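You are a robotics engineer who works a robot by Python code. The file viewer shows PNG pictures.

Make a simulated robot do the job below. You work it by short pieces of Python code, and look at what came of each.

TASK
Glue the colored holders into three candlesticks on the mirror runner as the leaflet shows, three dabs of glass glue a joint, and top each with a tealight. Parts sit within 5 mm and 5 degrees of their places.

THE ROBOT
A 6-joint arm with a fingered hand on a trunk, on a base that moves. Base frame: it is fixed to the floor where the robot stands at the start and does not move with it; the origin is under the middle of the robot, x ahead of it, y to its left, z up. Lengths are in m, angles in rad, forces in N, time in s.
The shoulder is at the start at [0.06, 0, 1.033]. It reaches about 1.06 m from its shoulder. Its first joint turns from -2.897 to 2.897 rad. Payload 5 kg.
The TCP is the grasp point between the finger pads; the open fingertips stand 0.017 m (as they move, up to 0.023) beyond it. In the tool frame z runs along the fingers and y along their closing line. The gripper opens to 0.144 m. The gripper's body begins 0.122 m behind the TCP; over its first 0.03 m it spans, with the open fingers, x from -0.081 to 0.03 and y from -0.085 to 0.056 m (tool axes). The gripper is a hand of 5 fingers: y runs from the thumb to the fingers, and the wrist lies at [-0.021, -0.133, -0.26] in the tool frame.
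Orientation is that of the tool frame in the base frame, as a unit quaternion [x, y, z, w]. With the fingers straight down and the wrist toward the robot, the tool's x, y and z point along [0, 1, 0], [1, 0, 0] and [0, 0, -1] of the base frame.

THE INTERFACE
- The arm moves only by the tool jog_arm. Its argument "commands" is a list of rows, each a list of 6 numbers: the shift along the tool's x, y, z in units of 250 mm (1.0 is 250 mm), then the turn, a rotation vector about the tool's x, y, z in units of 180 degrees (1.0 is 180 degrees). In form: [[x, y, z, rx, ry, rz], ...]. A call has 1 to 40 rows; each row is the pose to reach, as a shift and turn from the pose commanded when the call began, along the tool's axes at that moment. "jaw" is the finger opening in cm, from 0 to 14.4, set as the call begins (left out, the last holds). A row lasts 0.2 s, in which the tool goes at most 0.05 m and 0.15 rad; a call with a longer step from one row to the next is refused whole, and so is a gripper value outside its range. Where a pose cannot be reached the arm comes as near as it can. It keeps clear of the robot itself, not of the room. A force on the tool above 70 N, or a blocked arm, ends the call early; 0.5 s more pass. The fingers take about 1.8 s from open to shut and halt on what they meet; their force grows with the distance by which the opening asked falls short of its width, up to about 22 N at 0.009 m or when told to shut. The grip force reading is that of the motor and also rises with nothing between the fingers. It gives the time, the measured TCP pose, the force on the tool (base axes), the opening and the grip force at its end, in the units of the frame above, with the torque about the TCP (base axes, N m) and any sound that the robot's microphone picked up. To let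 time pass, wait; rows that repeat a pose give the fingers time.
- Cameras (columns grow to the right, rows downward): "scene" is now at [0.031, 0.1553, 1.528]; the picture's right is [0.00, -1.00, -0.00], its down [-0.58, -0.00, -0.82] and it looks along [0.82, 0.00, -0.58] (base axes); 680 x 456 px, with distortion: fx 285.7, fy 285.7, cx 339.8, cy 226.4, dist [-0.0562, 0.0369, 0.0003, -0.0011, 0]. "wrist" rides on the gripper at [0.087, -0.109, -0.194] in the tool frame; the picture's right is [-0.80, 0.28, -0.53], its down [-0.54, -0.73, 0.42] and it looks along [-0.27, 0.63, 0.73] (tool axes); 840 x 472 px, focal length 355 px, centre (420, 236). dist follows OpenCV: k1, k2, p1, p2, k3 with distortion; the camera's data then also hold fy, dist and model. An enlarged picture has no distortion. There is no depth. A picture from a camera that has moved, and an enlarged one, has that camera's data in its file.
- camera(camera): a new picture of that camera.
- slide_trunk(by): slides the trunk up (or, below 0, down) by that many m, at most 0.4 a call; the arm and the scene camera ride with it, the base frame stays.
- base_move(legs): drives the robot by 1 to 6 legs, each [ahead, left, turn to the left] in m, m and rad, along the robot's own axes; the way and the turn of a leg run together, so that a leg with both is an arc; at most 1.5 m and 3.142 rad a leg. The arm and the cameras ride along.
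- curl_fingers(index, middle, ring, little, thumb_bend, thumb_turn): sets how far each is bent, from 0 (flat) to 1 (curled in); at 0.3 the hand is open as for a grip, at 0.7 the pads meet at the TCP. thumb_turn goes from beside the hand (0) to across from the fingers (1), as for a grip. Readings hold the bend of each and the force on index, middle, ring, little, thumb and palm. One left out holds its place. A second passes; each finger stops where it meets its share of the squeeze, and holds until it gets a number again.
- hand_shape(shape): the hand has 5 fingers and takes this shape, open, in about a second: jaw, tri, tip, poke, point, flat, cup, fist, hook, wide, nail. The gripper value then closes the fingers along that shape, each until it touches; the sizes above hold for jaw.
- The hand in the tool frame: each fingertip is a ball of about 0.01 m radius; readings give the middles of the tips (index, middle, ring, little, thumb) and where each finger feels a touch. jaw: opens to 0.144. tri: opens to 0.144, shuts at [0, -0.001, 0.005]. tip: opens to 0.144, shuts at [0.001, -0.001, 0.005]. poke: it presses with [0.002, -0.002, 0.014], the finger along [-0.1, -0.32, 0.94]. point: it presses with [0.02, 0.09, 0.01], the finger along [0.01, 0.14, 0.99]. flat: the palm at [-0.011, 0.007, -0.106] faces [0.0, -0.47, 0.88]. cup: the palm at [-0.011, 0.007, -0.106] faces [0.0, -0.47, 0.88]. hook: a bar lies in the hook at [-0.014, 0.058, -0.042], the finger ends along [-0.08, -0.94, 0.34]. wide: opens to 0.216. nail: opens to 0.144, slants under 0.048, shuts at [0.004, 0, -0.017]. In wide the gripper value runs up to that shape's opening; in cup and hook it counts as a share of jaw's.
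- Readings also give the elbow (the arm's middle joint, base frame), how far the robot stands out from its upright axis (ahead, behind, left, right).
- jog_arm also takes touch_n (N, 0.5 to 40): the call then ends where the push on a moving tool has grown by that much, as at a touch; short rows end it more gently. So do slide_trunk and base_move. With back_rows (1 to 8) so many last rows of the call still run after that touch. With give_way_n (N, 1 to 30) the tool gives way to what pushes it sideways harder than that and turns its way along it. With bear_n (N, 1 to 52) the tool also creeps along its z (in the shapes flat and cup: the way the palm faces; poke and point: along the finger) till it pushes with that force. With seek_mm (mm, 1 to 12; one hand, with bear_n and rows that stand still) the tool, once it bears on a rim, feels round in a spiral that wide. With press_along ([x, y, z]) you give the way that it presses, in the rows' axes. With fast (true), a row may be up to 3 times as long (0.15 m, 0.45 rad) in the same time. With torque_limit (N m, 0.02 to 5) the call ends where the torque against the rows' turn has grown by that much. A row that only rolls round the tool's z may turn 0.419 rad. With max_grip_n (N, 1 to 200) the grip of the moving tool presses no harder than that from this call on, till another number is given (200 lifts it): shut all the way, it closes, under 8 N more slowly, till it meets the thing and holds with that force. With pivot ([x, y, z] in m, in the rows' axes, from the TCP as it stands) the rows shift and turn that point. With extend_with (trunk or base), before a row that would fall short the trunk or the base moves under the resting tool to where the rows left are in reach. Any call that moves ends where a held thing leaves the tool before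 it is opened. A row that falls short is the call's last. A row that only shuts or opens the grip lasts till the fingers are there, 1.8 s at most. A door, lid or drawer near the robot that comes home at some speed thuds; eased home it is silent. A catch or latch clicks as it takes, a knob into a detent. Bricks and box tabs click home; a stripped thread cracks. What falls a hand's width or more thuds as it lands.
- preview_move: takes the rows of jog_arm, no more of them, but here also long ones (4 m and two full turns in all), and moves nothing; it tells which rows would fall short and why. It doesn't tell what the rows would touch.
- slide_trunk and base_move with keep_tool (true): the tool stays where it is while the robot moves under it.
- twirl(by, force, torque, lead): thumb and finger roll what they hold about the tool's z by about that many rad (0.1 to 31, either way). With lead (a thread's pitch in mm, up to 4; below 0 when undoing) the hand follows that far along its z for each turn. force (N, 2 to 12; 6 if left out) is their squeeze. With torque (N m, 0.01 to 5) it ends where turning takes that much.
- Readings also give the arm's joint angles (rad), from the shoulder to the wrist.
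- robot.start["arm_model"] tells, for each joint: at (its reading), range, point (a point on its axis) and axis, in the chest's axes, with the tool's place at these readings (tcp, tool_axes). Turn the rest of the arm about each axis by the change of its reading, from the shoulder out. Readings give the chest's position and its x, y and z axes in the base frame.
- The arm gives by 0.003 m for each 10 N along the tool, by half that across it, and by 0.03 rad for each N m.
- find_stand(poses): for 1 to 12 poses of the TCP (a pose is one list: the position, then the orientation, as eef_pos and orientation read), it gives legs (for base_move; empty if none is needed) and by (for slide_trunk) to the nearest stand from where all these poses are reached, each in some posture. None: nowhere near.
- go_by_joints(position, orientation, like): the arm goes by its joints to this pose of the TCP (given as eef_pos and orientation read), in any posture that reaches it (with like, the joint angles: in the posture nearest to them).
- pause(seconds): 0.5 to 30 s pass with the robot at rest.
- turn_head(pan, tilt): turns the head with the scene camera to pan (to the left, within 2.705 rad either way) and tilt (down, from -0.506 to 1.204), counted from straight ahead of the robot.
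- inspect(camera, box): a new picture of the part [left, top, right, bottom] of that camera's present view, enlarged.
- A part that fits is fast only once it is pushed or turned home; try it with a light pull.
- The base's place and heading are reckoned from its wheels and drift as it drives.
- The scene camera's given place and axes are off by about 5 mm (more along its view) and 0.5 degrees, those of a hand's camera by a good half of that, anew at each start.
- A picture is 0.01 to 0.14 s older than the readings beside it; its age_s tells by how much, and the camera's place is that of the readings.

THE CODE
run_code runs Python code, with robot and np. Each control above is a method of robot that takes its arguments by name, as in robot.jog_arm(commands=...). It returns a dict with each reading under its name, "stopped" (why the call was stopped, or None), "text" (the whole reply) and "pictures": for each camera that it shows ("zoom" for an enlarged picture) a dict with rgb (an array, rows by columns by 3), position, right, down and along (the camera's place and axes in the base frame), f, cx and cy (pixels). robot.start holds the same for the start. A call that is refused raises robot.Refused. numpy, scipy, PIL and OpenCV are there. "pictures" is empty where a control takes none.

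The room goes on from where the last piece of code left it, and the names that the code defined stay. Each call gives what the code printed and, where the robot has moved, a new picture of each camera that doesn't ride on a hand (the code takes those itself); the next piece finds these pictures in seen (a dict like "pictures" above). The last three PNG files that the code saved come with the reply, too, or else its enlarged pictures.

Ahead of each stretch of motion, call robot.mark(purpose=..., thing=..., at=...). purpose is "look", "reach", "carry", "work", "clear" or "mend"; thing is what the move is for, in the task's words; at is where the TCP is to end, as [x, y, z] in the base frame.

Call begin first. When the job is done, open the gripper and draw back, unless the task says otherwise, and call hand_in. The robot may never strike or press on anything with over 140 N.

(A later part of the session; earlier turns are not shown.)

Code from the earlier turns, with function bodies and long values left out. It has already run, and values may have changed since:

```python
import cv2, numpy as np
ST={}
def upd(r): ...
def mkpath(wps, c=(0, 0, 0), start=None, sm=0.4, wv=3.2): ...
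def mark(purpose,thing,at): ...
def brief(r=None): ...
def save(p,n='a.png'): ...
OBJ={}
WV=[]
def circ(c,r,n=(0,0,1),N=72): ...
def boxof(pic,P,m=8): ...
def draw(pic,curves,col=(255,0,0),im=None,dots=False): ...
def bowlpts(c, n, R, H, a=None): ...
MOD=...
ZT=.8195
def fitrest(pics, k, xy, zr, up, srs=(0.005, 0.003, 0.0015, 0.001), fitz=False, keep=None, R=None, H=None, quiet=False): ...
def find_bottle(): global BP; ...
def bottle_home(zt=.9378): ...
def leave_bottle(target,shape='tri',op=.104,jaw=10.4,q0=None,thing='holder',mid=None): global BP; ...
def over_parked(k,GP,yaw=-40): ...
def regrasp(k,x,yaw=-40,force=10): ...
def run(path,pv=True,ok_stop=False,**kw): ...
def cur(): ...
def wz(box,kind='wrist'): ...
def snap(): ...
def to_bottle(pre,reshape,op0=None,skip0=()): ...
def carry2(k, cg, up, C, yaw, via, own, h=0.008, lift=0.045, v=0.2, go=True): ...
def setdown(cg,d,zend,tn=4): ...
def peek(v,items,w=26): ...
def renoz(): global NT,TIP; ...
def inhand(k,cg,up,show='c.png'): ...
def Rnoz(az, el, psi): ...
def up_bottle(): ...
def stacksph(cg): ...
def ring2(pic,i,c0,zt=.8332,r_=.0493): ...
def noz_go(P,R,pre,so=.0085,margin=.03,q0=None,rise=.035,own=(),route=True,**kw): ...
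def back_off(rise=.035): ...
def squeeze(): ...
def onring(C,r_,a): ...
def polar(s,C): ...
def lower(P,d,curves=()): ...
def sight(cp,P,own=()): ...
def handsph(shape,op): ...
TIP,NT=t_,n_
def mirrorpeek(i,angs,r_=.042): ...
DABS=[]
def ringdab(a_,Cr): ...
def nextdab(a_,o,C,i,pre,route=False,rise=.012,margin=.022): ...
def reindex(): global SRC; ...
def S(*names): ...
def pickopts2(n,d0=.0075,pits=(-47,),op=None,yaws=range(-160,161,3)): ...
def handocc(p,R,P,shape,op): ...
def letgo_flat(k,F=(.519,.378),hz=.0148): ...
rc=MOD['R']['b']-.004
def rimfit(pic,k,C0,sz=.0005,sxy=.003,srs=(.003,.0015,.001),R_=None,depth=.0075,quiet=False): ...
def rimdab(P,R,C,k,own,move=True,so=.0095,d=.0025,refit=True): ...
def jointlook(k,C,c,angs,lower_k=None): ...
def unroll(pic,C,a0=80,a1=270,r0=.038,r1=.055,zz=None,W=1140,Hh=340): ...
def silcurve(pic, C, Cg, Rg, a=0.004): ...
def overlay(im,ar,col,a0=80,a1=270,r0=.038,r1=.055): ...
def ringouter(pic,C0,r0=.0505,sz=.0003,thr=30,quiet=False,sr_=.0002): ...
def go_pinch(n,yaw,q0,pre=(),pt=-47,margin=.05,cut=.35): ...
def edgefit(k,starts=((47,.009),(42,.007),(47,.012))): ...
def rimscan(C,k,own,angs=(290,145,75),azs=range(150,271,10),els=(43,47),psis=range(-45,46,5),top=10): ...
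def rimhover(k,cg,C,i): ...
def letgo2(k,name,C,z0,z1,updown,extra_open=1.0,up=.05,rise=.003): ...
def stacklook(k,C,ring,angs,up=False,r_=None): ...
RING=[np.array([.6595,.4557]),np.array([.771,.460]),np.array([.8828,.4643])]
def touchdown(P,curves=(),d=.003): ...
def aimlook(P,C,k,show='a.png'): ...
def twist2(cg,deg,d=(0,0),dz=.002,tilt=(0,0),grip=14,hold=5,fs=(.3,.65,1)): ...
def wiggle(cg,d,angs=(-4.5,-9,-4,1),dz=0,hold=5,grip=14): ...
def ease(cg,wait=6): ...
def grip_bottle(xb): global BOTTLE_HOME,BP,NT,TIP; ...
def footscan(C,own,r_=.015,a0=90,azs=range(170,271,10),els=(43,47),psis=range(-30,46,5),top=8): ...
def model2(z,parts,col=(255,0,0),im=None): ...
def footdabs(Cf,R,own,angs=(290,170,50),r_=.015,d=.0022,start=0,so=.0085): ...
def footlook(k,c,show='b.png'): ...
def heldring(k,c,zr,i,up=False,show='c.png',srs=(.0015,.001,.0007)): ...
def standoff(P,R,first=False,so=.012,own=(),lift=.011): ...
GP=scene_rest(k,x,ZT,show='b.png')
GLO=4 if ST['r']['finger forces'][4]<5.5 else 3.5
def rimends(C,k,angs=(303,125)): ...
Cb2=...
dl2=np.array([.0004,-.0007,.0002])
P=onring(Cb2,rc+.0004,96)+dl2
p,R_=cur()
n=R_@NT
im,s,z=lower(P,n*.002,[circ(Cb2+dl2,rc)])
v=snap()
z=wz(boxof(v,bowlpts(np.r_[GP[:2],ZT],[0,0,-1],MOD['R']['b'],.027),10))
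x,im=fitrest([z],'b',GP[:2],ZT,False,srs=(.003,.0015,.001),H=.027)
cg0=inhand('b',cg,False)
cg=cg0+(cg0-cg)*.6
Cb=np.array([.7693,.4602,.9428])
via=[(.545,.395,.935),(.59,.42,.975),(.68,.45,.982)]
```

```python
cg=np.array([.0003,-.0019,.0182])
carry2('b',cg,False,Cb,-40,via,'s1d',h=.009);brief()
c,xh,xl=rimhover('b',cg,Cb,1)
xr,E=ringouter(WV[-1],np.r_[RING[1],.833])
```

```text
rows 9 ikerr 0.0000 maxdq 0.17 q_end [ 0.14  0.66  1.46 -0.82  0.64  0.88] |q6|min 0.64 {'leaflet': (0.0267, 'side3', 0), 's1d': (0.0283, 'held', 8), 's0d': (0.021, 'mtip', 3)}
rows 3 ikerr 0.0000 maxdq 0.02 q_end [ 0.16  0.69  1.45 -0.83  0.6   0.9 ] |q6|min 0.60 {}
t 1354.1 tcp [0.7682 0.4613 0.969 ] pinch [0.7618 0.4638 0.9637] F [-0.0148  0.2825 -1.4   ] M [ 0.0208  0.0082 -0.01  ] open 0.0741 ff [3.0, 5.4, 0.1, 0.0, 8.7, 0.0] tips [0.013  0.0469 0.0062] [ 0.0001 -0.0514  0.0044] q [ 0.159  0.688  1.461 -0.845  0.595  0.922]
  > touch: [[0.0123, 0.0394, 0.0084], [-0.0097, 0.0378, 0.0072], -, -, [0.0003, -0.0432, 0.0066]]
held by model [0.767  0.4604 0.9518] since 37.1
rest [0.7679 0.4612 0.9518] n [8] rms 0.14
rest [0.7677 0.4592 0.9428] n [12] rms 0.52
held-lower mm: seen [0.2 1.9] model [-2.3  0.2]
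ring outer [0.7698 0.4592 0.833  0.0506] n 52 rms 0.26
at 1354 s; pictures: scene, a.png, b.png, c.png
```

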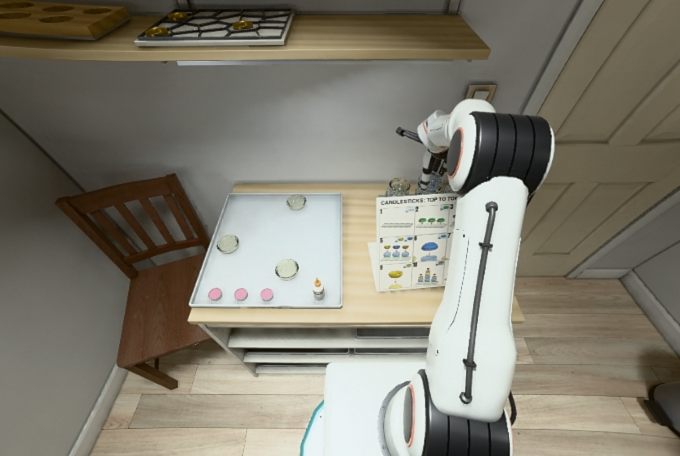

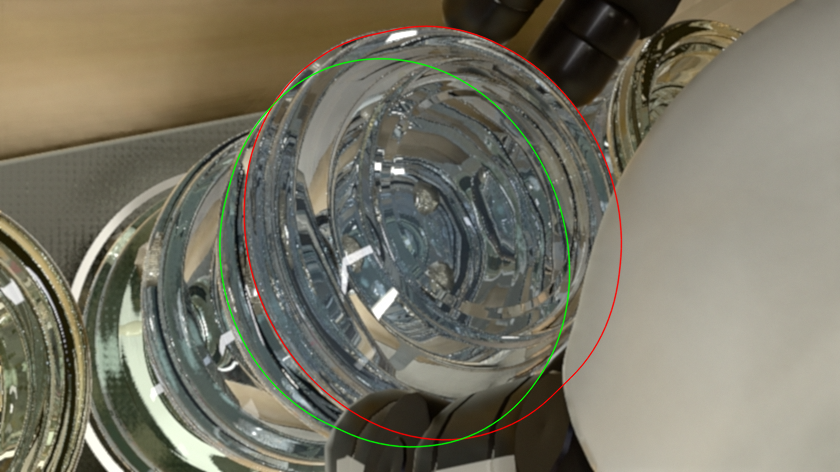

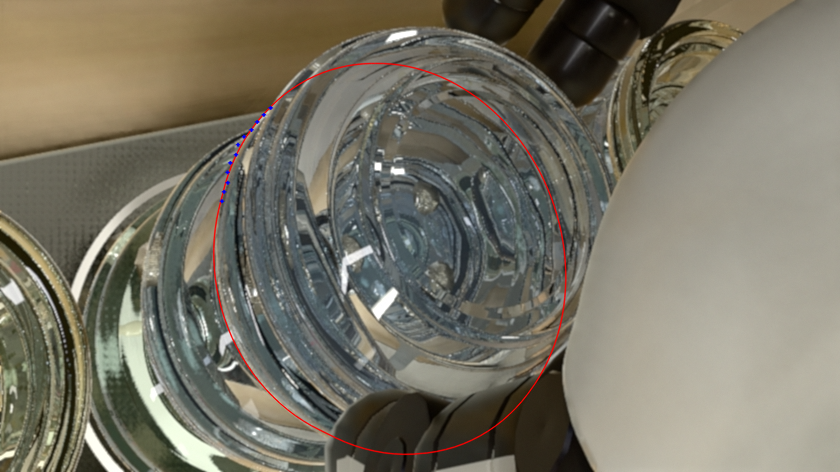

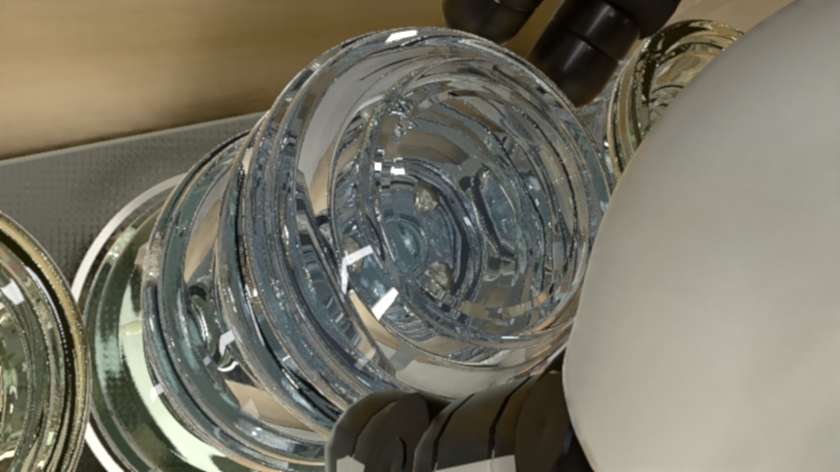

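```python
c,v=setdown(cg,[.0012,-.0012],.9423,tn=5)
print(c,v)
jointlook('b',np.array([.768,.4592,.9428]),c,(142,299,102))
print(DABS)
```

```text
stop: stopped in row 5: the force on the tool changed by as much a
t 1355.9 tcp [0.77   0.4608 0.9609] pinch [0.7634 0.4624 0.9558] F [ 0.1634 -0.4163 -0.5   ] M [ 0.0505 -0.0186 -0.01  ] open 0.074 ff [3.0, 5.6, 0.1, 0.1, 8.6, 0.0] tips [0.012  0.0451 0.0057] [ 0.0001 -0.0514  0.0044] q [ 0.162  0.702  1.463 -0.859  0.579  0.944]
  > touch: [[0.0128, 0.0377, 0.0091], [-0.0096, 0.0383, 0.008], -, -, [0.0003, -0.0442, 0.0066]]
  > stopped in row 5: the force on the tool changed by as much as was asked; the commanded pose now lies on the row's line, as far along as the tool got
held by model [0.7693 0.4598 0.9425] since first dab 38.9
[0.7693 0.4598 0.9425] {'position': array([1.0844, 0.0947, 1.1525]), 'right': array([ 0.3046, -0.7871,  0.5364]), 'down': array([-0.703 , -0.5657, -0.431 ]), 'along': array([ 0.6426, -0.2459, -0.7256]), 'f': 354.7, 'cx': 420.0, 'cy': 236.0, 'age_s': 0.114, 'rgb': array([[[139, 133, 119],
        [138, 131, 118],
        [140, 133, 120],
        ...,
        [100,  95,  84],
        [ 99,  94,  83],
        [ 99,  94,  82]],

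       [[137, 131, 117],
        [138, 132, 119],
        [139, 132, 119],
        ...,
        [102,  96,  85],
        [104,  98,  87],
        [106, 100,  88]],

       [[138, 131, 117],
        [137, 131, 118],
        [139, 132, 120],
        ...,
        [108, 102,  90],
        [109, 102,  90],
        [108, 102,  90]],

       ...,

       [[194, 171, 133],
        [194, 171, 135],
        [194, 171, 135],
        ...,
        [ 13,  12,  11],
        [ 10,   9,   8],
        [  9,   7,   6]],

       [[196, 172, 136],
        [195, 172, 136],
        [195, 172, 136],
        ...,
        [ 11,  11,  10],
        [  9,   8,   7],
        [  8,   6,   6]],

       [[196, 173, 137],
        [195, 172, 135],
        [195, 173, 136],
        ...,
        [ 11,  10,  11],
        [  9,   8,   8],
        [  9,   7,   7]]], shape=(472, 840, 3), dtype=uint8), 'tips': array([[ 0.012 ,  0.0451,  0.0057],
       [-0.0115,  0.0456,  0.0055],
       [-0.0356, -0.0058, -0.0929],
       [-0.053 , -0.0076, -0.1001],
       [ 0.0001, -0.0514,  0.0044]]), '_M': array([[ 0.7887, -0.0501,  0.6128],
       [-0.3004, -0.901 ,  0.313 ],
       [ 0.5364, -0.431 , -0.7256]]), '_cm': {'f': 354.7, 'cx': 420.0, 'cy': 236.0, 'position': array([0.6331, 0.4317, 1.1539]), 'right': array([ 0.7864, -0.3072,  0.5359]), 'down': array([-0.0551, -0.899 , -0.4344]), 'along': array([ 0.6153,  0.3121, -0.7239]), 'rgb': array([[[139, 133, 119],
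        [138, 131, 118],
        [140, 133, 120],
        ...,
        [100,  95,  84],
        [ 99,  94,  83],
        [ 99,  94,  82]],

       [[137, 131, 117],
        [138, 132, 119],
        [139, 132, 119],
        ...,
        [102,  96,  85],
        [104,  98,  87],
        [106, 100,  88]],

       [[138, 131, 117],
        [137, 131, 118],
        [139, 132, 120],
        ...,
        [108, 102,  90],
        [109, 102,  90],
        [108, 102,  90]],

       ...,

       [[194, 171, 133],
        [194, 171, 135],
        [194, 171, 135],
        ...,
        [ 13,  12,  11],
        [ 10,   9,   8],
        [  9,   7,   6]],

       [[196, 172, 136],
        [195, 172, 136],
        [195, 172, 136],
        ...,
        [ 11,  11,  10],
        [  9,   8,   7],
        [  8,   6,   6]],

       [[196, 173, 137],
        [195, 172, 135],
        [195, 173, 136],
        ...,
        [ 11,  10,  11],
        [  9,   8,   8],
        [  9,   7,   7]]], shape=(472, 840, 3), dtype=uint8)}, 'pose': (array([0.7706, 0.4609, 0.9608]), array([[-0.7642,  0.645 ,  0.0055],
       [ 0.645 ,  0.7641,  0.0083],
       [ 0.0011,  0.0099, -1.    ]]))}
[1317.0, 1320.6, 1324.7]
at 1356 s; pictures: scene, a.png, b.png
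```

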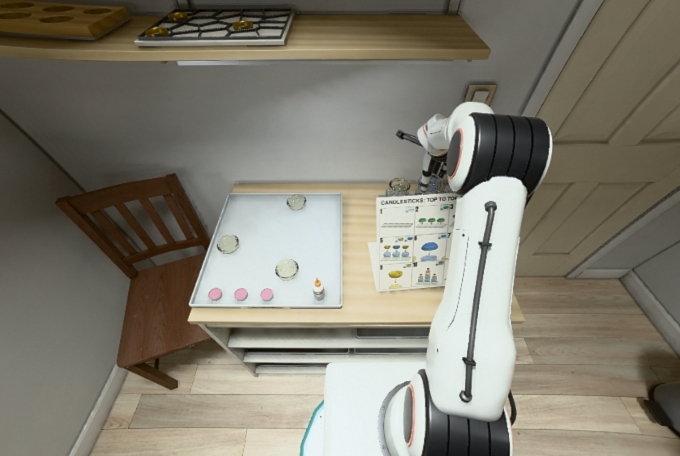

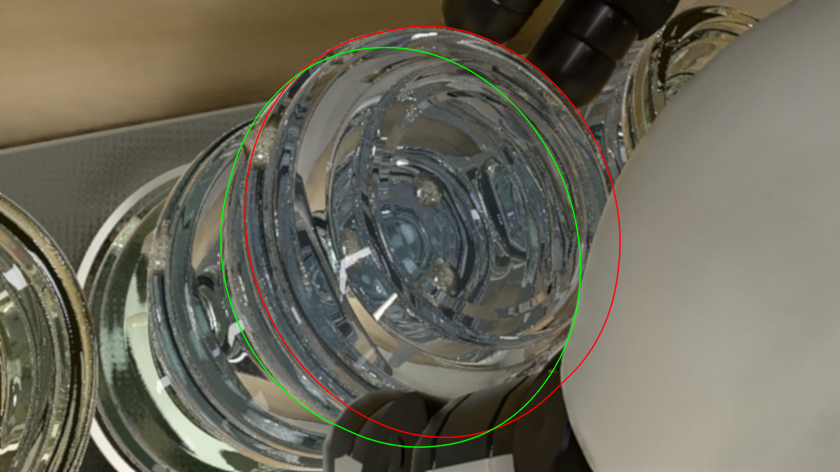

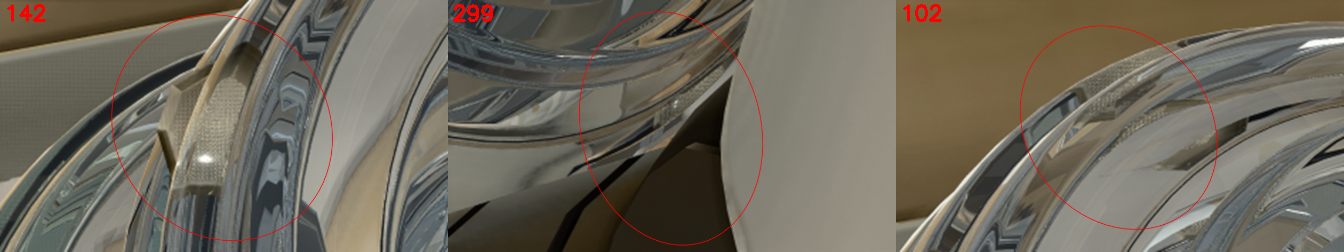

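```python
reindex(); S('ease','letgo2','stacklook','heldring','setdown','jointlook','wiggle','twist2','letgo')
```

```text
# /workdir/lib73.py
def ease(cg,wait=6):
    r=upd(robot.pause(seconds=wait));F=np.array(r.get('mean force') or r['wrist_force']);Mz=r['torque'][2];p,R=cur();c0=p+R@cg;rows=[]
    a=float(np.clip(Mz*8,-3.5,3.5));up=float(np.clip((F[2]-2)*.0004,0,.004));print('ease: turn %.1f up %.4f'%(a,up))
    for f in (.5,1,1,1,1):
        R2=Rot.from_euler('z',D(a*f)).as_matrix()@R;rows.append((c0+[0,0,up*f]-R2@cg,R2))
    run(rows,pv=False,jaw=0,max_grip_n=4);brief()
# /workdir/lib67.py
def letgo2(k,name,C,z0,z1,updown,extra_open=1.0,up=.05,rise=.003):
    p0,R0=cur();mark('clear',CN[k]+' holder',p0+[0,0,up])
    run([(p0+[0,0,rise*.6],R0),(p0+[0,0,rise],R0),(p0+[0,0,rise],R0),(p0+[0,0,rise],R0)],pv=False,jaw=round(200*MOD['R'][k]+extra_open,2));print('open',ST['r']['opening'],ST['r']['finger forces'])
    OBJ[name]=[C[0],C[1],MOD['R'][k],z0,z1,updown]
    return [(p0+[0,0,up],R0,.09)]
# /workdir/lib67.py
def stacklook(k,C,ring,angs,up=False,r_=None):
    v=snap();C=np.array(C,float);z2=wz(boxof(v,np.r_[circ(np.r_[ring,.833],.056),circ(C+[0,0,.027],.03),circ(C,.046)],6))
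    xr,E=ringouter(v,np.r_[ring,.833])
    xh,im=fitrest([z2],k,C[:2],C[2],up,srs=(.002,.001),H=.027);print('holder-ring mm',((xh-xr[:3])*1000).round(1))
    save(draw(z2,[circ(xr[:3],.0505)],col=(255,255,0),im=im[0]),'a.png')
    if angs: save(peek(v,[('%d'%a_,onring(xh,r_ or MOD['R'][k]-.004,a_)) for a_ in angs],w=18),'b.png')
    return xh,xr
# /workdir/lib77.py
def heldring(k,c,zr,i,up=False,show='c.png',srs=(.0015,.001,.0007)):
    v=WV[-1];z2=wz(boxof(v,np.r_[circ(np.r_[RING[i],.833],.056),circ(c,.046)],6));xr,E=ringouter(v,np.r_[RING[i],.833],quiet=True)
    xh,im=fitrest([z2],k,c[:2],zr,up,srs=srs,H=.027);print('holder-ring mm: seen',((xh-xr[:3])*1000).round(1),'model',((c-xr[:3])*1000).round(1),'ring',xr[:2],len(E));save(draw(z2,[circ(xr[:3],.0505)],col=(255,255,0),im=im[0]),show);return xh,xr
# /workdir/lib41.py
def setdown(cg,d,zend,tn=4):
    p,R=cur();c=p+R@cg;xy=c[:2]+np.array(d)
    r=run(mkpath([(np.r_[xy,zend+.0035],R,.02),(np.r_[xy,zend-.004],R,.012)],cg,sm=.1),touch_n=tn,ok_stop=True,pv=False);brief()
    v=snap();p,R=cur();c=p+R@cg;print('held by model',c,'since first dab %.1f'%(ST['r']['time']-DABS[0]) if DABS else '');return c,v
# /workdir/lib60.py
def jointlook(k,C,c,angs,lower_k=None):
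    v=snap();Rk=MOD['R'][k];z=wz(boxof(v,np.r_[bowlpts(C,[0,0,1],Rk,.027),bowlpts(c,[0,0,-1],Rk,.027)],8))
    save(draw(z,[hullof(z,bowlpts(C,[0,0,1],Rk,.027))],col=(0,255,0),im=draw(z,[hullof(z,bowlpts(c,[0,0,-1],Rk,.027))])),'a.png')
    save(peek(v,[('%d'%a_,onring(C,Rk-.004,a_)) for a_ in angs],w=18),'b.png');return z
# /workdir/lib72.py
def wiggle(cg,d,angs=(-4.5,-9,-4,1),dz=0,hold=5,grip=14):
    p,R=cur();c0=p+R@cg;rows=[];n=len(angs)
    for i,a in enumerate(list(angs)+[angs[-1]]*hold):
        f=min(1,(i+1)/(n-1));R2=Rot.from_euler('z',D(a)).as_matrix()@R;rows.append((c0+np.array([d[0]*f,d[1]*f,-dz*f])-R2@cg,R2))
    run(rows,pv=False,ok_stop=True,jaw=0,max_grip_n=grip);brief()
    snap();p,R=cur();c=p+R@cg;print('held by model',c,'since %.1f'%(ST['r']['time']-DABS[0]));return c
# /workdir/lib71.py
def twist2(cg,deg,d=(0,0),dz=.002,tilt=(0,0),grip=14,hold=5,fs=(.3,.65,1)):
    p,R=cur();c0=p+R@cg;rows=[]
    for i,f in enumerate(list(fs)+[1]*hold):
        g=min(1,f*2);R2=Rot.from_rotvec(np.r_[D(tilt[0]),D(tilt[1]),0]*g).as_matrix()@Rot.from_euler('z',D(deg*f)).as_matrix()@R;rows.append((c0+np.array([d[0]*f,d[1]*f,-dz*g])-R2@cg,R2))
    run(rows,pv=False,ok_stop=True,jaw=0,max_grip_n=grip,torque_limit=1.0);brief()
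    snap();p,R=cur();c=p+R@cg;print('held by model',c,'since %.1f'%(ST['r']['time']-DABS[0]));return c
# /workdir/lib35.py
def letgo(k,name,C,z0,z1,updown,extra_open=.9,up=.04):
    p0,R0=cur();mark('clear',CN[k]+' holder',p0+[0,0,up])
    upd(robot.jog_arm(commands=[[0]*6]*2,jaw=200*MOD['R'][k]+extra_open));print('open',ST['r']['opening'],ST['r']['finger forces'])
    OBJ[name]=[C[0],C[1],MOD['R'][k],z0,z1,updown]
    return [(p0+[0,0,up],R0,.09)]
at 1356 s; pictures: none, as the robot has not moved
```

```python
xh,xr=heldring('b',c,.9428,1)
v=WV[-1]
save(peek(v,[('%d'%a_,onring(np.array([.7688,.4594,.9428]),.0433-.004,a_)) for a_ in (142,299,102)],w=26),'b.png')
```

```text
rest [0.768  0.4596 0.9428] n [51] rms 0.48
holder-ring mm: seen [ -2.5   0.6 109.8] model [ -1.2   0.8 109.5] ring [0.7705 0.459 ] 44
at 1356 s; pictures: c.png, b.png
```

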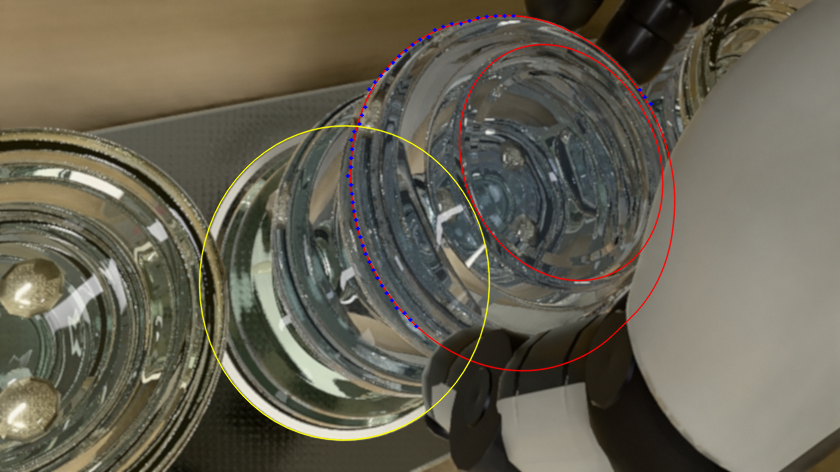

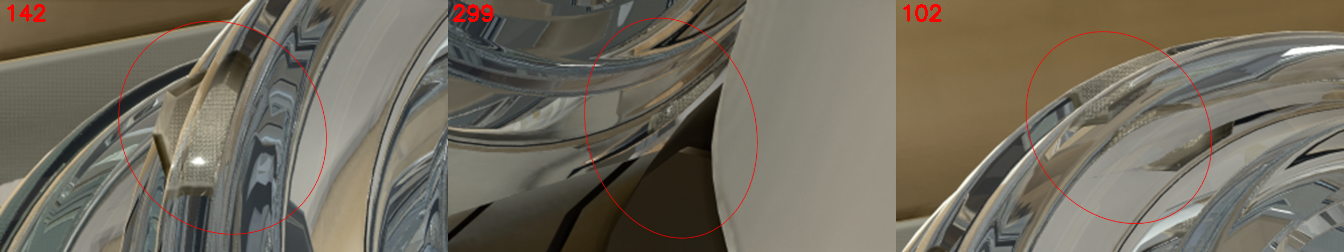

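```python
ease(cg,wait=1)
pre=letgo2('b','s1e',[.7685,.4603],.943,.971,-1,up=.055)
run(mkpath(pre),pv=False);brief()
xh,xr=stacklook('b',[.7685,.460,.9428],RING[1],(142,299,102))
print(xh,xr,ST['r']['time']-DABS[0])
```

```text
ease: turn -0.2 up 0.0000
t 1358.2 tcp [0.7703 0.4608 0.9612] pinch [0.7634 0.463  0.9556] F [ 0.654  -0.3198  1.    ] M [0.006  0.0216 0.02  ] open 0.0758 ff [1.4, 3.0, 0.0, 0.1, 4.3, 0.1] tips [0.0132 0.0464 0.0058] [ 0.0001 -0.0519  0.0054] q [ 0.164  0.702  1.461 -0.853  0.579  0.937]
  > mean force: [0.12, -0.56, 0.89]
  > touch: [[0.0127, 0.0382, 0.0089], [-0.0091, 0.0382, 0.008], -, -, [0.001, -0.0432, 0.0078]]
open 0.0982 [0.1, 0.0, 0.0, 0.0, 0.1, 0.0]
t 1360.8 tcp [0.7711 0.4592 1.0172] pinch [0.7658 0.4633 1.0117] F [-0.2303  0.342   0.2   ] M [-0.0067 -0.0074  0.02  ] open 0.0982 ff [0.0, 0.0, 0.1, 0.0, 0.0, 0.1] tips [0.0134 0.058  0.0062] [ 0.     -0.0586  0.0048] q [ 0.164  0.623  1.44  -0.78   0.672  0.798]
ring outer [0.7708 0.4598 0.8331 0.0508] n 62 rms 0.25
rest [0.7683 0.4603 0.9429] n [93] rms 0.74
holder-ring mm [ -2.5   0.5 109.8]
[0.7683 0.4603 0.9429] [0.7708 0.4598 0.8331 0.0508] 43.799999999999955
at 1361 s; pictures: scene, a.png, b.png
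```

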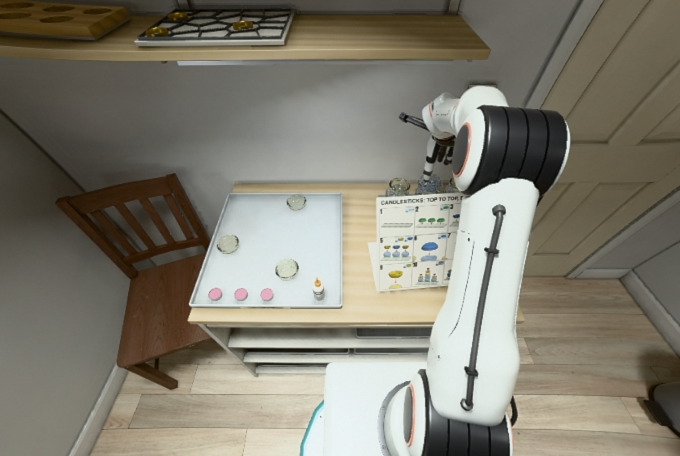

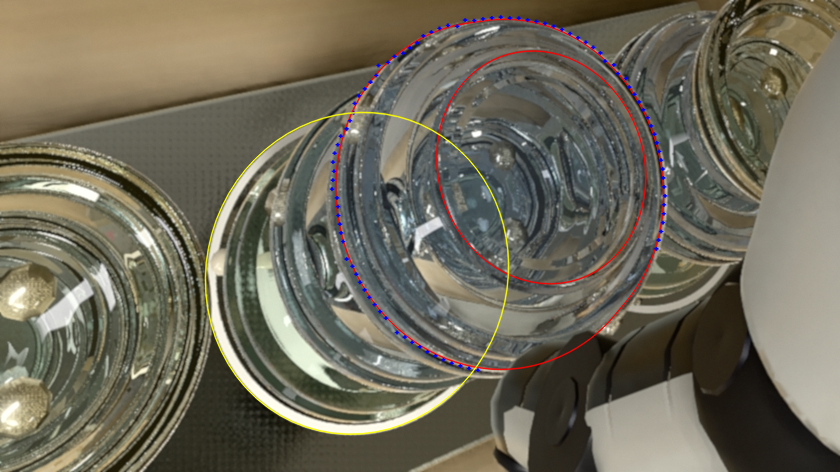

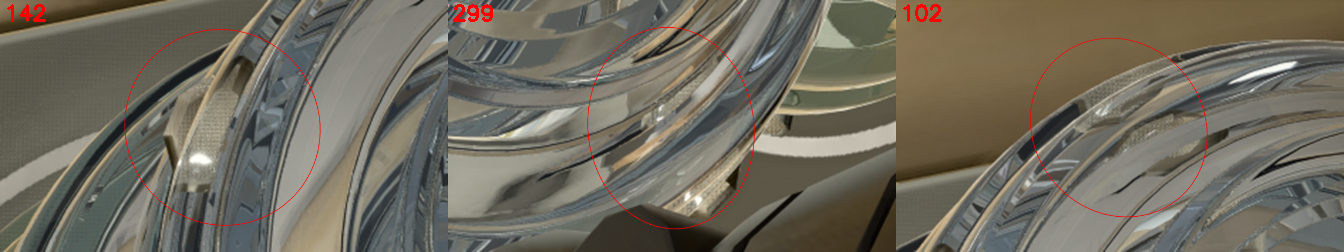

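```python
S('to_bottle','find_bottle','grip_bottle','footscan','noz_go','up_bottle','footdabs','bottle_home','leave_bottle','over_tray','over_parked','refine','grip_up','inhand','carry2','footlook')
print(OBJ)
```

```text
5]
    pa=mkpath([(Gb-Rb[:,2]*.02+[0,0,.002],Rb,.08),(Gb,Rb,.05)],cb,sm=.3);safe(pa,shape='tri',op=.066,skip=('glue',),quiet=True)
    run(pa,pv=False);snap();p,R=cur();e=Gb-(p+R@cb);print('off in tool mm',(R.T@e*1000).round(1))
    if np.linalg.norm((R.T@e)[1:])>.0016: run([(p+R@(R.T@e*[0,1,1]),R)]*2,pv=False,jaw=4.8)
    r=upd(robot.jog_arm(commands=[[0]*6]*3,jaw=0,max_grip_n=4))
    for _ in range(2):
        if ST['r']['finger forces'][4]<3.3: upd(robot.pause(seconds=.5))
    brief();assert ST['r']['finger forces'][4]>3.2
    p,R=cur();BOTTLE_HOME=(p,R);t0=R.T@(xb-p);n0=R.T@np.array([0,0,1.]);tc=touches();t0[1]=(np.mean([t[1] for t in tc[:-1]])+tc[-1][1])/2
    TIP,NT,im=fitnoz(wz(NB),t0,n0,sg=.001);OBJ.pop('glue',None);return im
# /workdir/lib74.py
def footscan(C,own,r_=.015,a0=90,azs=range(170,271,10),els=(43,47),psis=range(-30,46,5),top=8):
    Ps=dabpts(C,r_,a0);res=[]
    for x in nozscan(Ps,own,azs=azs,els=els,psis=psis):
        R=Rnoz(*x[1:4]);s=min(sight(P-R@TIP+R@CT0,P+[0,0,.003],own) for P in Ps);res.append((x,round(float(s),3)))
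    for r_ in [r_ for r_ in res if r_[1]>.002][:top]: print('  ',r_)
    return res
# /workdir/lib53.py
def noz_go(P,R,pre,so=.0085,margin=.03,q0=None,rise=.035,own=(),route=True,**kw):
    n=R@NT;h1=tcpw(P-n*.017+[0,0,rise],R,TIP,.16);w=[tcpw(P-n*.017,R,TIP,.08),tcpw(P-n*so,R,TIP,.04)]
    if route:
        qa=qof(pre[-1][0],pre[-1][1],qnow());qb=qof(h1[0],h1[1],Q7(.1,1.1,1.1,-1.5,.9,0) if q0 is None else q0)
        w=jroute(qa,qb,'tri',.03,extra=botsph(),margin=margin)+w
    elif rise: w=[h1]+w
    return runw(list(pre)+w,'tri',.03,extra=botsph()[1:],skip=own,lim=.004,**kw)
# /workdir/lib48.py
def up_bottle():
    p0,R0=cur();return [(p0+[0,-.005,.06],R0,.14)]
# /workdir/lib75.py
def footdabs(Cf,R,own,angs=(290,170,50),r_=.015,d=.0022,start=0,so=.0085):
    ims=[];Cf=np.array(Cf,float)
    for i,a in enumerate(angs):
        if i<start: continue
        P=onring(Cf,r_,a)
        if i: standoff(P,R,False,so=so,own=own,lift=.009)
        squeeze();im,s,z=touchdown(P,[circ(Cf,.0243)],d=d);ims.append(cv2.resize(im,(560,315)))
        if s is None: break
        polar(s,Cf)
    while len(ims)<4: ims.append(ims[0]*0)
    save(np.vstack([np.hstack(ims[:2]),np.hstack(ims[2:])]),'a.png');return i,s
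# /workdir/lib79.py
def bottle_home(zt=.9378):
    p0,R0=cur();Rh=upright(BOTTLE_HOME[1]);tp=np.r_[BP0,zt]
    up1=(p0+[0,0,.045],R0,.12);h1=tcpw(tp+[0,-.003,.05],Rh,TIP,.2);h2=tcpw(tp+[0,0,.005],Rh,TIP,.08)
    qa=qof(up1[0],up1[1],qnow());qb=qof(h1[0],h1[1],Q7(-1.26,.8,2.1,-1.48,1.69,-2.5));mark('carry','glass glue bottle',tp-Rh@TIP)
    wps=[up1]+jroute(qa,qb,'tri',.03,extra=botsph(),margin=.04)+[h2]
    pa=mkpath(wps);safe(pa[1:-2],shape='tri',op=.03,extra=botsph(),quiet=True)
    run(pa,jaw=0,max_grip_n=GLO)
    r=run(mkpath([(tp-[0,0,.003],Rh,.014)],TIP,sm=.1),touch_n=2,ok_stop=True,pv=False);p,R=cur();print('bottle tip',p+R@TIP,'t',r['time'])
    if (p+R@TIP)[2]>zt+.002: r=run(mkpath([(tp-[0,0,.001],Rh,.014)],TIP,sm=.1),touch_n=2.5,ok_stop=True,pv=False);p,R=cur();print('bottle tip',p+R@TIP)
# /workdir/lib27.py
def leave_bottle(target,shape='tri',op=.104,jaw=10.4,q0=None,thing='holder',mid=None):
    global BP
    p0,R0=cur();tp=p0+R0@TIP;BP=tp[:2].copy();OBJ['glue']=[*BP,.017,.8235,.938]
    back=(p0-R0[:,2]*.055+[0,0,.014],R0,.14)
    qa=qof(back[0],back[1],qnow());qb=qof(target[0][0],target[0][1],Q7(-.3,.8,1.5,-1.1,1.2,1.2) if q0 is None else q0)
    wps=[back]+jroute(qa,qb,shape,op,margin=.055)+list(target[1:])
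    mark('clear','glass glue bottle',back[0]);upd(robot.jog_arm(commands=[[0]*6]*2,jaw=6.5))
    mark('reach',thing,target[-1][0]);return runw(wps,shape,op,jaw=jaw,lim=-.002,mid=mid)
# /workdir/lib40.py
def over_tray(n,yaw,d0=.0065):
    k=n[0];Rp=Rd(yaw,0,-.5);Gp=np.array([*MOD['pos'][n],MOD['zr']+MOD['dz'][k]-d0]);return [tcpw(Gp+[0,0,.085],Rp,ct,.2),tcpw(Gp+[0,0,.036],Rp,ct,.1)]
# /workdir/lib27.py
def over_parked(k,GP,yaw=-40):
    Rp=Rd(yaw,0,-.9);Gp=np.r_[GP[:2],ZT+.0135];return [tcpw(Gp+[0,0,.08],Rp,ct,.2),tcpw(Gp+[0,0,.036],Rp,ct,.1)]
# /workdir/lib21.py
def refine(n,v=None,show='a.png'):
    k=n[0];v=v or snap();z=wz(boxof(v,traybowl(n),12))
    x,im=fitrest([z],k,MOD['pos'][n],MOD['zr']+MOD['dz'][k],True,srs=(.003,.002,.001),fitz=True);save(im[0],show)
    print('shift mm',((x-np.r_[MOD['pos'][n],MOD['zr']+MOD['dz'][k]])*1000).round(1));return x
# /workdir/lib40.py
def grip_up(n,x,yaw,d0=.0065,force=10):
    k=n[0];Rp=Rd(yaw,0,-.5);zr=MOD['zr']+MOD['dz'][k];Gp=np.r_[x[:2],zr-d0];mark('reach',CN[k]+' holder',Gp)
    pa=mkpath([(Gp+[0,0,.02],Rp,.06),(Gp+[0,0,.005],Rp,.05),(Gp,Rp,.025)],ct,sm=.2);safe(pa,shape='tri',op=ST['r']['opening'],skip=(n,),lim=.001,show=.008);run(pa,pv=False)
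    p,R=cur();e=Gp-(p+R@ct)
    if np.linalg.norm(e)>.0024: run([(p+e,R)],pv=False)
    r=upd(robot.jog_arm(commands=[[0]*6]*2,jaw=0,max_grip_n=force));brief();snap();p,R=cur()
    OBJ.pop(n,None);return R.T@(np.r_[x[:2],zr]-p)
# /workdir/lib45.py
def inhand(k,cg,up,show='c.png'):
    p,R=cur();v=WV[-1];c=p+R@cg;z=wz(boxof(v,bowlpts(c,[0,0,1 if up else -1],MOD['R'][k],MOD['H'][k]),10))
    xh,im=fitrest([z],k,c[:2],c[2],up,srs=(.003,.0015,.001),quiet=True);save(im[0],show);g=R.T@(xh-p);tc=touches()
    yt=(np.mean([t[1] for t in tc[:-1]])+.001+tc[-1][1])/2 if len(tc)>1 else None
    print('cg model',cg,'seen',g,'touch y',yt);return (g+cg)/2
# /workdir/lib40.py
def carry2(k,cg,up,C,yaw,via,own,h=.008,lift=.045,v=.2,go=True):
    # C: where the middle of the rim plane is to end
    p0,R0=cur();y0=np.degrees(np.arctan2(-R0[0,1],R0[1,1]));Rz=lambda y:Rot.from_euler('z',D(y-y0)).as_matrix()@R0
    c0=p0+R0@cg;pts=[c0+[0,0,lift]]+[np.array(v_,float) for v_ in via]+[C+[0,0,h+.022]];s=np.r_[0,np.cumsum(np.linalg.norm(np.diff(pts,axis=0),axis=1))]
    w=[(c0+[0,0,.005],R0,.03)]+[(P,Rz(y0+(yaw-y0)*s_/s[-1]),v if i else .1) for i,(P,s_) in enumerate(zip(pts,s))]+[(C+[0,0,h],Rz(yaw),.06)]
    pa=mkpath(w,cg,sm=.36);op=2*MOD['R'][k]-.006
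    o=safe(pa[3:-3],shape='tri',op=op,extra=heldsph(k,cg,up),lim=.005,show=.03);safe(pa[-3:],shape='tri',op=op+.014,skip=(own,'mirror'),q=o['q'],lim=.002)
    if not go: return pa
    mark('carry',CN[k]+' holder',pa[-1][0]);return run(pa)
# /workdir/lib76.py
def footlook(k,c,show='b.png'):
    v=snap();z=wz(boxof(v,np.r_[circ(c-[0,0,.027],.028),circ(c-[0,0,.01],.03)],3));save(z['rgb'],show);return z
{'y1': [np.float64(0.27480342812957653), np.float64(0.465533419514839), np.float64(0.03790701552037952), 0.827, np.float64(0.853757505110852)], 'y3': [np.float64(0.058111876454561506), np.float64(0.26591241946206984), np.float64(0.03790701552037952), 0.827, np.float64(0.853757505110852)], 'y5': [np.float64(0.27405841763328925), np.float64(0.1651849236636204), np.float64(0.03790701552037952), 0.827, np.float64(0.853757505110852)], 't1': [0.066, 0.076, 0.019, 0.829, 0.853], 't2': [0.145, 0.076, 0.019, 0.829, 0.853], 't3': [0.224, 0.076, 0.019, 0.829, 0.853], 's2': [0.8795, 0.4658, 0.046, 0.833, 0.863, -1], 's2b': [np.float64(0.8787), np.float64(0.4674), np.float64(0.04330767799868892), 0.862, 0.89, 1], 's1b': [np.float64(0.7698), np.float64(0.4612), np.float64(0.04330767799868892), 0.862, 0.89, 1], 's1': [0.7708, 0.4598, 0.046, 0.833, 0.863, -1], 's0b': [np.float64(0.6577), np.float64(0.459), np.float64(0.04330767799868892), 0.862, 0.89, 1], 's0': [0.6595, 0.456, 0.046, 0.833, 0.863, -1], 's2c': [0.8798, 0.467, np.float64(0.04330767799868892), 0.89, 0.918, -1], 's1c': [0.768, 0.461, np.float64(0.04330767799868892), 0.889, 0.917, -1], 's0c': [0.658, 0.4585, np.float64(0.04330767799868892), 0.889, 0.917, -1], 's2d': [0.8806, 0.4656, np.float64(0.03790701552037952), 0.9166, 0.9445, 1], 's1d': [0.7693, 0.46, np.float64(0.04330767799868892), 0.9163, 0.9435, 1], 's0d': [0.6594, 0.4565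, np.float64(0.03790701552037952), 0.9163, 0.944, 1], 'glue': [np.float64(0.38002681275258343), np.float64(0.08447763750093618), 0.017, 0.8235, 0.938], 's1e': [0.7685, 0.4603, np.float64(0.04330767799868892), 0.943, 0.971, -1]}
at 1361 s; pictures: none, as the robot has not moved
```

```python
S('to_bottle','find_bottle','grip_bottle','nozscan','standoff','squeeze','touchdown','polar','runw')
import os,glob
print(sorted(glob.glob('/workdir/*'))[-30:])
```

```text
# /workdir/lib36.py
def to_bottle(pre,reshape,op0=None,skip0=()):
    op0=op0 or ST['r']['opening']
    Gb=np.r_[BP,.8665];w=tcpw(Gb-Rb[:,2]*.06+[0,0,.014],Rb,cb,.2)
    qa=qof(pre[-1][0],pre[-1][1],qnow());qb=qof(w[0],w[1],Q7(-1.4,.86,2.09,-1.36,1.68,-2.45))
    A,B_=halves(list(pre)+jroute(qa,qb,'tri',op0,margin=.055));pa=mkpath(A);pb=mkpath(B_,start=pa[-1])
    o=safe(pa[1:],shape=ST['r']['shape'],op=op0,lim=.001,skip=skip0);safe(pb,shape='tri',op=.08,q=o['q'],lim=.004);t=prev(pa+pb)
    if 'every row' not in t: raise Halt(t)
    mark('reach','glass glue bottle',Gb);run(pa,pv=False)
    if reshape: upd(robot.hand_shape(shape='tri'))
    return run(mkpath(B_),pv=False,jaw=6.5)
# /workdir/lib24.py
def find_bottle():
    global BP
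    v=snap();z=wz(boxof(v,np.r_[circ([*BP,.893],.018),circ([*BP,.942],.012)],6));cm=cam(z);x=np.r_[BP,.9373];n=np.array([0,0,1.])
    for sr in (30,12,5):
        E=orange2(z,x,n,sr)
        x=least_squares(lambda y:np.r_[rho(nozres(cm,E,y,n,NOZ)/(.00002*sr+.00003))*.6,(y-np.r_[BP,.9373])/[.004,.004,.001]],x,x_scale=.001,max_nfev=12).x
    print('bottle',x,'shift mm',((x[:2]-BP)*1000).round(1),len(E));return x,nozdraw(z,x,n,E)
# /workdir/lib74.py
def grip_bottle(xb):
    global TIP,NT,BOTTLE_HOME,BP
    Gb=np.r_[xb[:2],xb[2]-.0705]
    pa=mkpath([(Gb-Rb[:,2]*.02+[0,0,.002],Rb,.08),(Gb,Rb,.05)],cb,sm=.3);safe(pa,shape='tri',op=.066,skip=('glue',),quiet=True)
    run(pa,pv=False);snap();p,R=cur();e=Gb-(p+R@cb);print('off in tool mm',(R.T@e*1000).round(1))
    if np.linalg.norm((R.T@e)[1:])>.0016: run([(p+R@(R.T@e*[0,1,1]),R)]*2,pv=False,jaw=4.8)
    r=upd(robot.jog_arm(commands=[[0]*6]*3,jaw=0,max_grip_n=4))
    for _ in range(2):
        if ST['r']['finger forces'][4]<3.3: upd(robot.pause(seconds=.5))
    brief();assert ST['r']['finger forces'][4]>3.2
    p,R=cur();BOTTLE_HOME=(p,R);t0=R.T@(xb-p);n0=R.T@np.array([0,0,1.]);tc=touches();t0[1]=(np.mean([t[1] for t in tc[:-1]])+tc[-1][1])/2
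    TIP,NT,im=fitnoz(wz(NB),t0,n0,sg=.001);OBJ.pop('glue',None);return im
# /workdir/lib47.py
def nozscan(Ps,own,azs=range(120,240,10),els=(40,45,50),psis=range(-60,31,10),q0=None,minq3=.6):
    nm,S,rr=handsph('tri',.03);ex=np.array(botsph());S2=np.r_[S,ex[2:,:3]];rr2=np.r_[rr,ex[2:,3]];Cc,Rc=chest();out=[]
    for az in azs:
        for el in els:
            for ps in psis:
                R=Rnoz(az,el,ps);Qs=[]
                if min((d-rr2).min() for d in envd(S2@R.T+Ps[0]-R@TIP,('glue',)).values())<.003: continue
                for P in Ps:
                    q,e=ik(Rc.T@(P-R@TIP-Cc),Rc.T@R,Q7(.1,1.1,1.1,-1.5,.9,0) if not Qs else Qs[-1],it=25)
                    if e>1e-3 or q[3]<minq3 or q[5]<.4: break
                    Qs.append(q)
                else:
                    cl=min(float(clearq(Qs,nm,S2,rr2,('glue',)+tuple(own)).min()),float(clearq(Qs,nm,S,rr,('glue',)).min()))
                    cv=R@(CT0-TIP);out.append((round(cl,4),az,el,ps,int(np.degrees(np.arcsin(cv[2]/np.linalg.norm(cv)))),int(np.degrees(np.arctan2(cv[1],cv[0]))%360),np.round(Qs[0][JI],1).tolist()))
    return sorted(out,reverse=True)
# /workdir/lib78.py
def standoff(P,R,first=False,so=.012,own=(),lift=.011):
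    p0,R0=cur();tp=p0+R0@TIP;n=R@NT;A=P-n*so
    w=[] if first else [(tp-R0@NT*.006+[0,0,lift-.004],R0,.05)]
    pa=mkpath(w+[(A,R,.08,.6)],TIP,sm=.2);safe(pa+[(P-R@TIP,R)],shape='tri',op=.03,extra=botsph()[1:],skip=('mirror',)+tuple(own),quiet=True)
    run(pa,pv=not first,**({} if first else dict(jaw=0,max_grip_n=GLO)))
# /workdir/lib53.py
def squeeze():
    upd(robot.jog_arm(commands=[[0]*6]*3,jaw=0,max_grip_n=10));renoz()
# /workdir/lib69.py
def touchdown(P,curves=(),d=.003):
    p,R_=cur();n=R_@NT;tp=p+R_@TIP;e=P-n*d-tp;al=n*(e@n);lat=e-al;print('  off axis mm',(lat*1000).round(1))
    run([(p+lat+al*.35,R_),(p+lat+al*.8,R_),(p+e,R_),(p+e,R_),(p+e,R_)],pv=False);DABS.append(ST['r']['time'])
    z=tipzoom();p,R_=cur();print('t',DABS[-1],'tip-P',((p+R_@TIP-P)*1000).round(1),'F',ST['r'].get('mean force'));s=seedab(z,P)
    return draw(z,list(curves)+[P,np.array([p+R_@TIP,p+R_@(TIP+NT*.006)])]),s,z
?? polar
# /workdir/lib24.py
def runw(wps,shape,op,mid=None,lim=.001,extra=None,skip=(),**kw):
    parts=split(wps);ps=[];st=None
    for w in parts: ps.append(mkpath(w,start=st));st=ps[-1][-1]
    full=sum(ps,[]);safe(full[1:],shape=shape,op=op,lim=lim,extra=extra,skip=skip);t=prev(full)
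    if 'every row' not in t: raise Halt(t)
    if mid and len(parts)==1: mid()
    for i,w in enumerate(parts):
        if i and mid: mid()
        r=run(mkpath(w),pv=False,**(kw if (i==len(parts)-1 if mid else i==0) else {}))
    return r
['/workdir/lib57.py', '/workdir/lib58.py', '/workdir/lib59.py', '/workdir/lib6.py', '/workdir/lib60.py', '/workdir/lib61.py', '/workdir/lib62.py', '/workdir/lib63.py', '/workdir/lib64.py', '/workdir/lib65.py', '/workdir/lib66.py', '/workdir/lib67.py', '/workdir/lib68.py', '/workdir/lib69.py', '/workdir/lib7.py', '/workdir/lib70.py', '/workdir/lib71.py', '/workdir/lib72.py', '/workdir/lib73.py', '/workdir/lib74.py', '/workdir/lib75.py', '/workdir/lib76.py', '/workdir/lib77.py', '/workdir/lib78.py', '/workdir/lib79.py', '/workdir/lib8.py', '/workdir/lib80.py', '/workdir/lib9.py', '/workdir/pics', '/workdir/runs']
at 1361 s; pictures: none, as the robot has not moved
```

```python
p0,R0=cur()
print(GLO)
to_bottle([(p0+[-.012,-.004,.008],R0,.12)],False);brief()
xb,im=find_bottle();save(im,'a.png')
```

```text
4
rows 21 ikerr 0.0000 maxdq 0.09 q_end [-0.49  0.63  1.7  -1.11  0.58 -0.76] |q6|min 0.29 {}
rows 24 ikerr 0.0000 maxdq 0.20 q_end [-1.39  0.86  2.09 -1.37  1.68 -2.45] |q6|min 0.62 {}
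  after row 24 of 24 off mm [-4.5  1.   3.1] rad 0.006 t 1372.0
t 1372.0 tcp [0.3678 0.0252 0.9069] pinch [0.3672 0.0324 0.9114] F [-0.1191 -0.4311 -0.2   ] M [-0.0074  0.0067 -0.05  ] open 0.0645 ff [0.1, 0.1, 0.0, 0.0, 0.0, 0.0] tips [0.0135 0.0417 0.0051] [-0.0001 -0.0453  0.0046] q [-1.389  0.853  2.084 -1.365  1.689 -2.473]
bottle [0.381  0.0864 0.9378] shift mm [1.  1.9] 80
at 1372 s; pictures: scene, a.png
```

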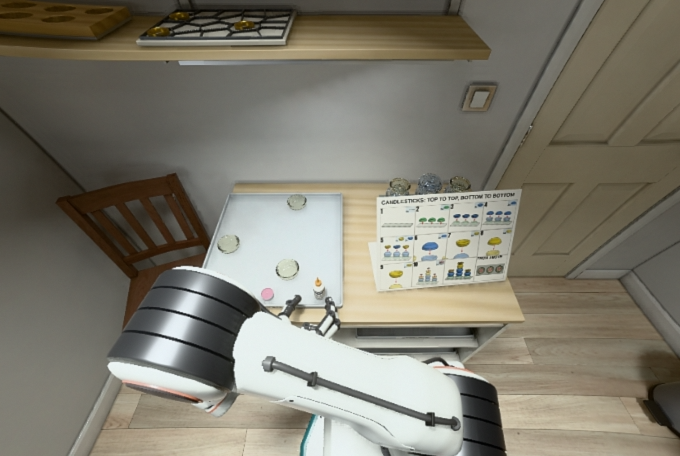

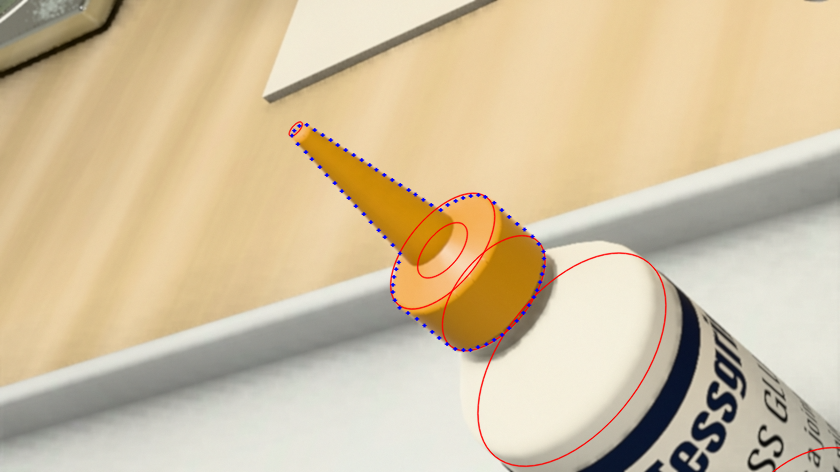

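```python
im=grip_bottle(xb);save(im,'a.png')
print(TIP,NT,ST['r']['finger forces'])
Cf=np.array([.7685,.4603,.9698])
res=footscan(Cf,('s1e',),r_=.0145)
```

```text
off in tool mm [-0.2 -0.6  0.9]
t 1376.0 tcp [0.3827 0.0805 0.8706] pinch [0.3808 0.0882 0.8744] F [ 0.6688 -0.6023  0.1   ] M [ 0.0126  0.029  -0.01  ] open 0.0264 ff [2.6, 2.0, 0.0, 0.1, 4.8, 0.1] tips [0.0128 0.0216 0.0053] [-0.0005 -0.028   0.0054] q [-1.251  0.962  2.032 -1.487  1.627 -2.417]
  > mean force: [0.06, -0.1, 0.05]
  > touch: [[0.011, 0.0124, 0.0042], [-0.0121, 0.0129, 0.0061], -, -, [0.0005, -0.0189, 0.0043]]
nozzle tip [ 0.0652 -0.0023 -0.0223] e 21.7 side 0.1 n 60 rms 0.46 world [0.3811 0.0833 0.9385]
[ 0.0652 -0.0023 -0.0223] [ 0.9293  0.0022 -0.3693] [2.6, 2.0, 0.0, 0.1, 4.8, 0.1]
   ((0.0278, 170, 47, -30, 13, 198, [-0.1, 1.0, 1.2, -1.8, 1.3, 0.3]), 0.032)
   ((0.0276, 180, 47, -30, 13, 208, [-0.0, 0.9, 1.4, -1.9, 1.1, 0.5]), 0.032)
   ((0.0267, 170, 47, -25, 15, 193, [-0.1, 1.0, 1.1, -1.8, 1.4, 0.2]), 0.032)
   ((0.0266, 190, 47, -25, 15, 213, [-0.0, 0.8, 1.4, -2.0, 1.0, 0.5]), 0.032)
   ((0.0265, 180, 47, -25, 15, 203, [-0.0, 0.9, 1.3, -1.8, 1.2, 0.3]), 0.032)
   ((0.0258, 170, 47, -20, 16, 189, [-0.1, 1.1, 0.9, -1.7, 1.5, -0.0]), 0.033)
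   ((0.0256, 200, 47, -20, 16, 219, [-0.0, 0.8, 1.5, -2.0, 0.9, 0.5]), 0.033)
   ((0.0255, 190, 47, -20, 16, 209, [-0.0, 0.9, 1.3, -1.8, 1.0, 0.3]), 0.033)
at 1376 s; pictures: scene, a.png
```

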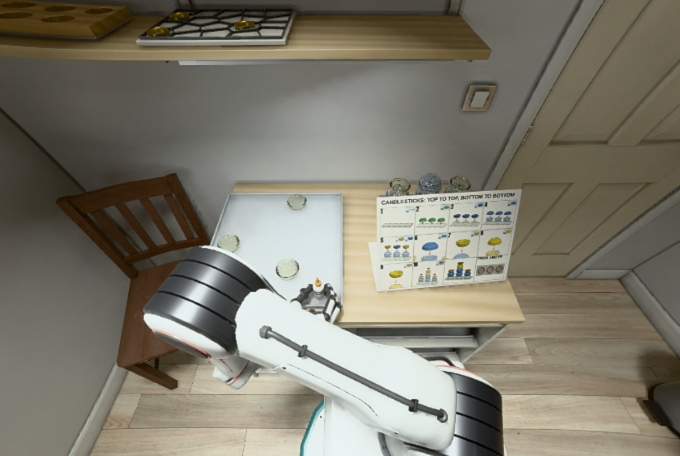

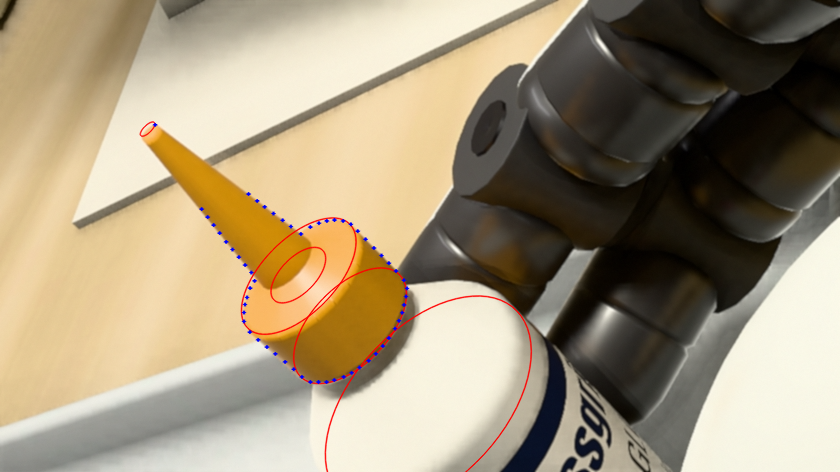

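```python
print([r for r in res if r[0][1]==200 and r[0][2]==47])
R=Rnoz(200,47,-10);own=('s1e',);P=onring(Cf,.0145,290)
mark('carry','glass glue bottle',P-R@TIP)
noz_go(P,R,pre=up_bottle(),margin=.04,rise=.045,own=own,so=.0105);brief()
renoz();v=snap()
z=wz(boxof(v,np.r_[circ(Cf,.03),circ(Cf-[0,0,.027],.046)],6))
p,R_=cur()
save(draw(z,[circ(Cf,.0243),circ(Cf,.0277),circ(Cf-[0,0,.027],.0433),P,np.array([p+R_@TIP,p+R_@(TIP+NT*.0105)])]),'a.png')
```

```text
[((0.0256, 200, 47, -20, 16, 219, [-0.0, 0.8, 1.5, -2.0, 0.9, 0.5]), 0.033), ((0.0248, 200, 47, -15, 17, 214, [-0.0, 0.8, 1.4, -1.9, 0.9, 0.3]), 0.033), ((0.0239, 200, 47, -10, 18, 209, [-0.0, 0.9, 1.3, -1.8, 1.0, 0.1]), 0.033), ((0.0231, 200, 47, -5, 18, 204, [-0.0, 1.0, 1.1, -1.7, 1.1, -0.1]), 0.033), ((0.0219, 200, 47, 0, 18, 200, [-0.1, 1.1, 1.0, -1.6, 1.3, -0.2]), 0.033), ((0.0172, 200, 47, 5, 18, 195, [-0.1, 1.2, 0.8, -1.6, 1.4, -0.4]), 0.033), ((0.0047, 200, 47, -25, 15, 223, [0.0, 0.8, 1.6, -2.2, 0.8, 0.7]), 0.032), ((-0.0125, 200, 47, -30, 13, 228, [0.0, 0.7, 1.6, -2.3, 0.8, 0.9]), 0.032)]
rows 32 ikerr 0.0000 maxdq 0.14 q_end [-0.02  0.83  1.39 -1.8   1.01  0.18] |q6|min 1.00 {}
t 1383.7 tcp [0.8231 0.4669 1.0285] pinch [0.8258 0.4614 1.0223] F [ 0.654  -0.3198 -1.    ] M [0.0141 0.0007 0.    ] open 0.0282 ff [2.5, 2.2, 0.0, 0.0, 4.5, 0.1] tips [0.0128 0.0216 0.0053] [-0.0001 -0.0286  0.0043] q [-0.023  0.815  1.414 -1.808  1.009  0.194]
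  > touch: [[0.0116, 0.0131, 0.0035], [-0.0117, 0.0134, 0.0058], -, -, [0.0002, -0.0189, 0.0042]]
nozzle tip [ 0.0645 -0.0017 -0.0248] e 23.1 side 0.5 n 80 rms 0.33 world [0.7789 0.4488 0.9778]
at 1384 s; pictures: scene, a.png
```

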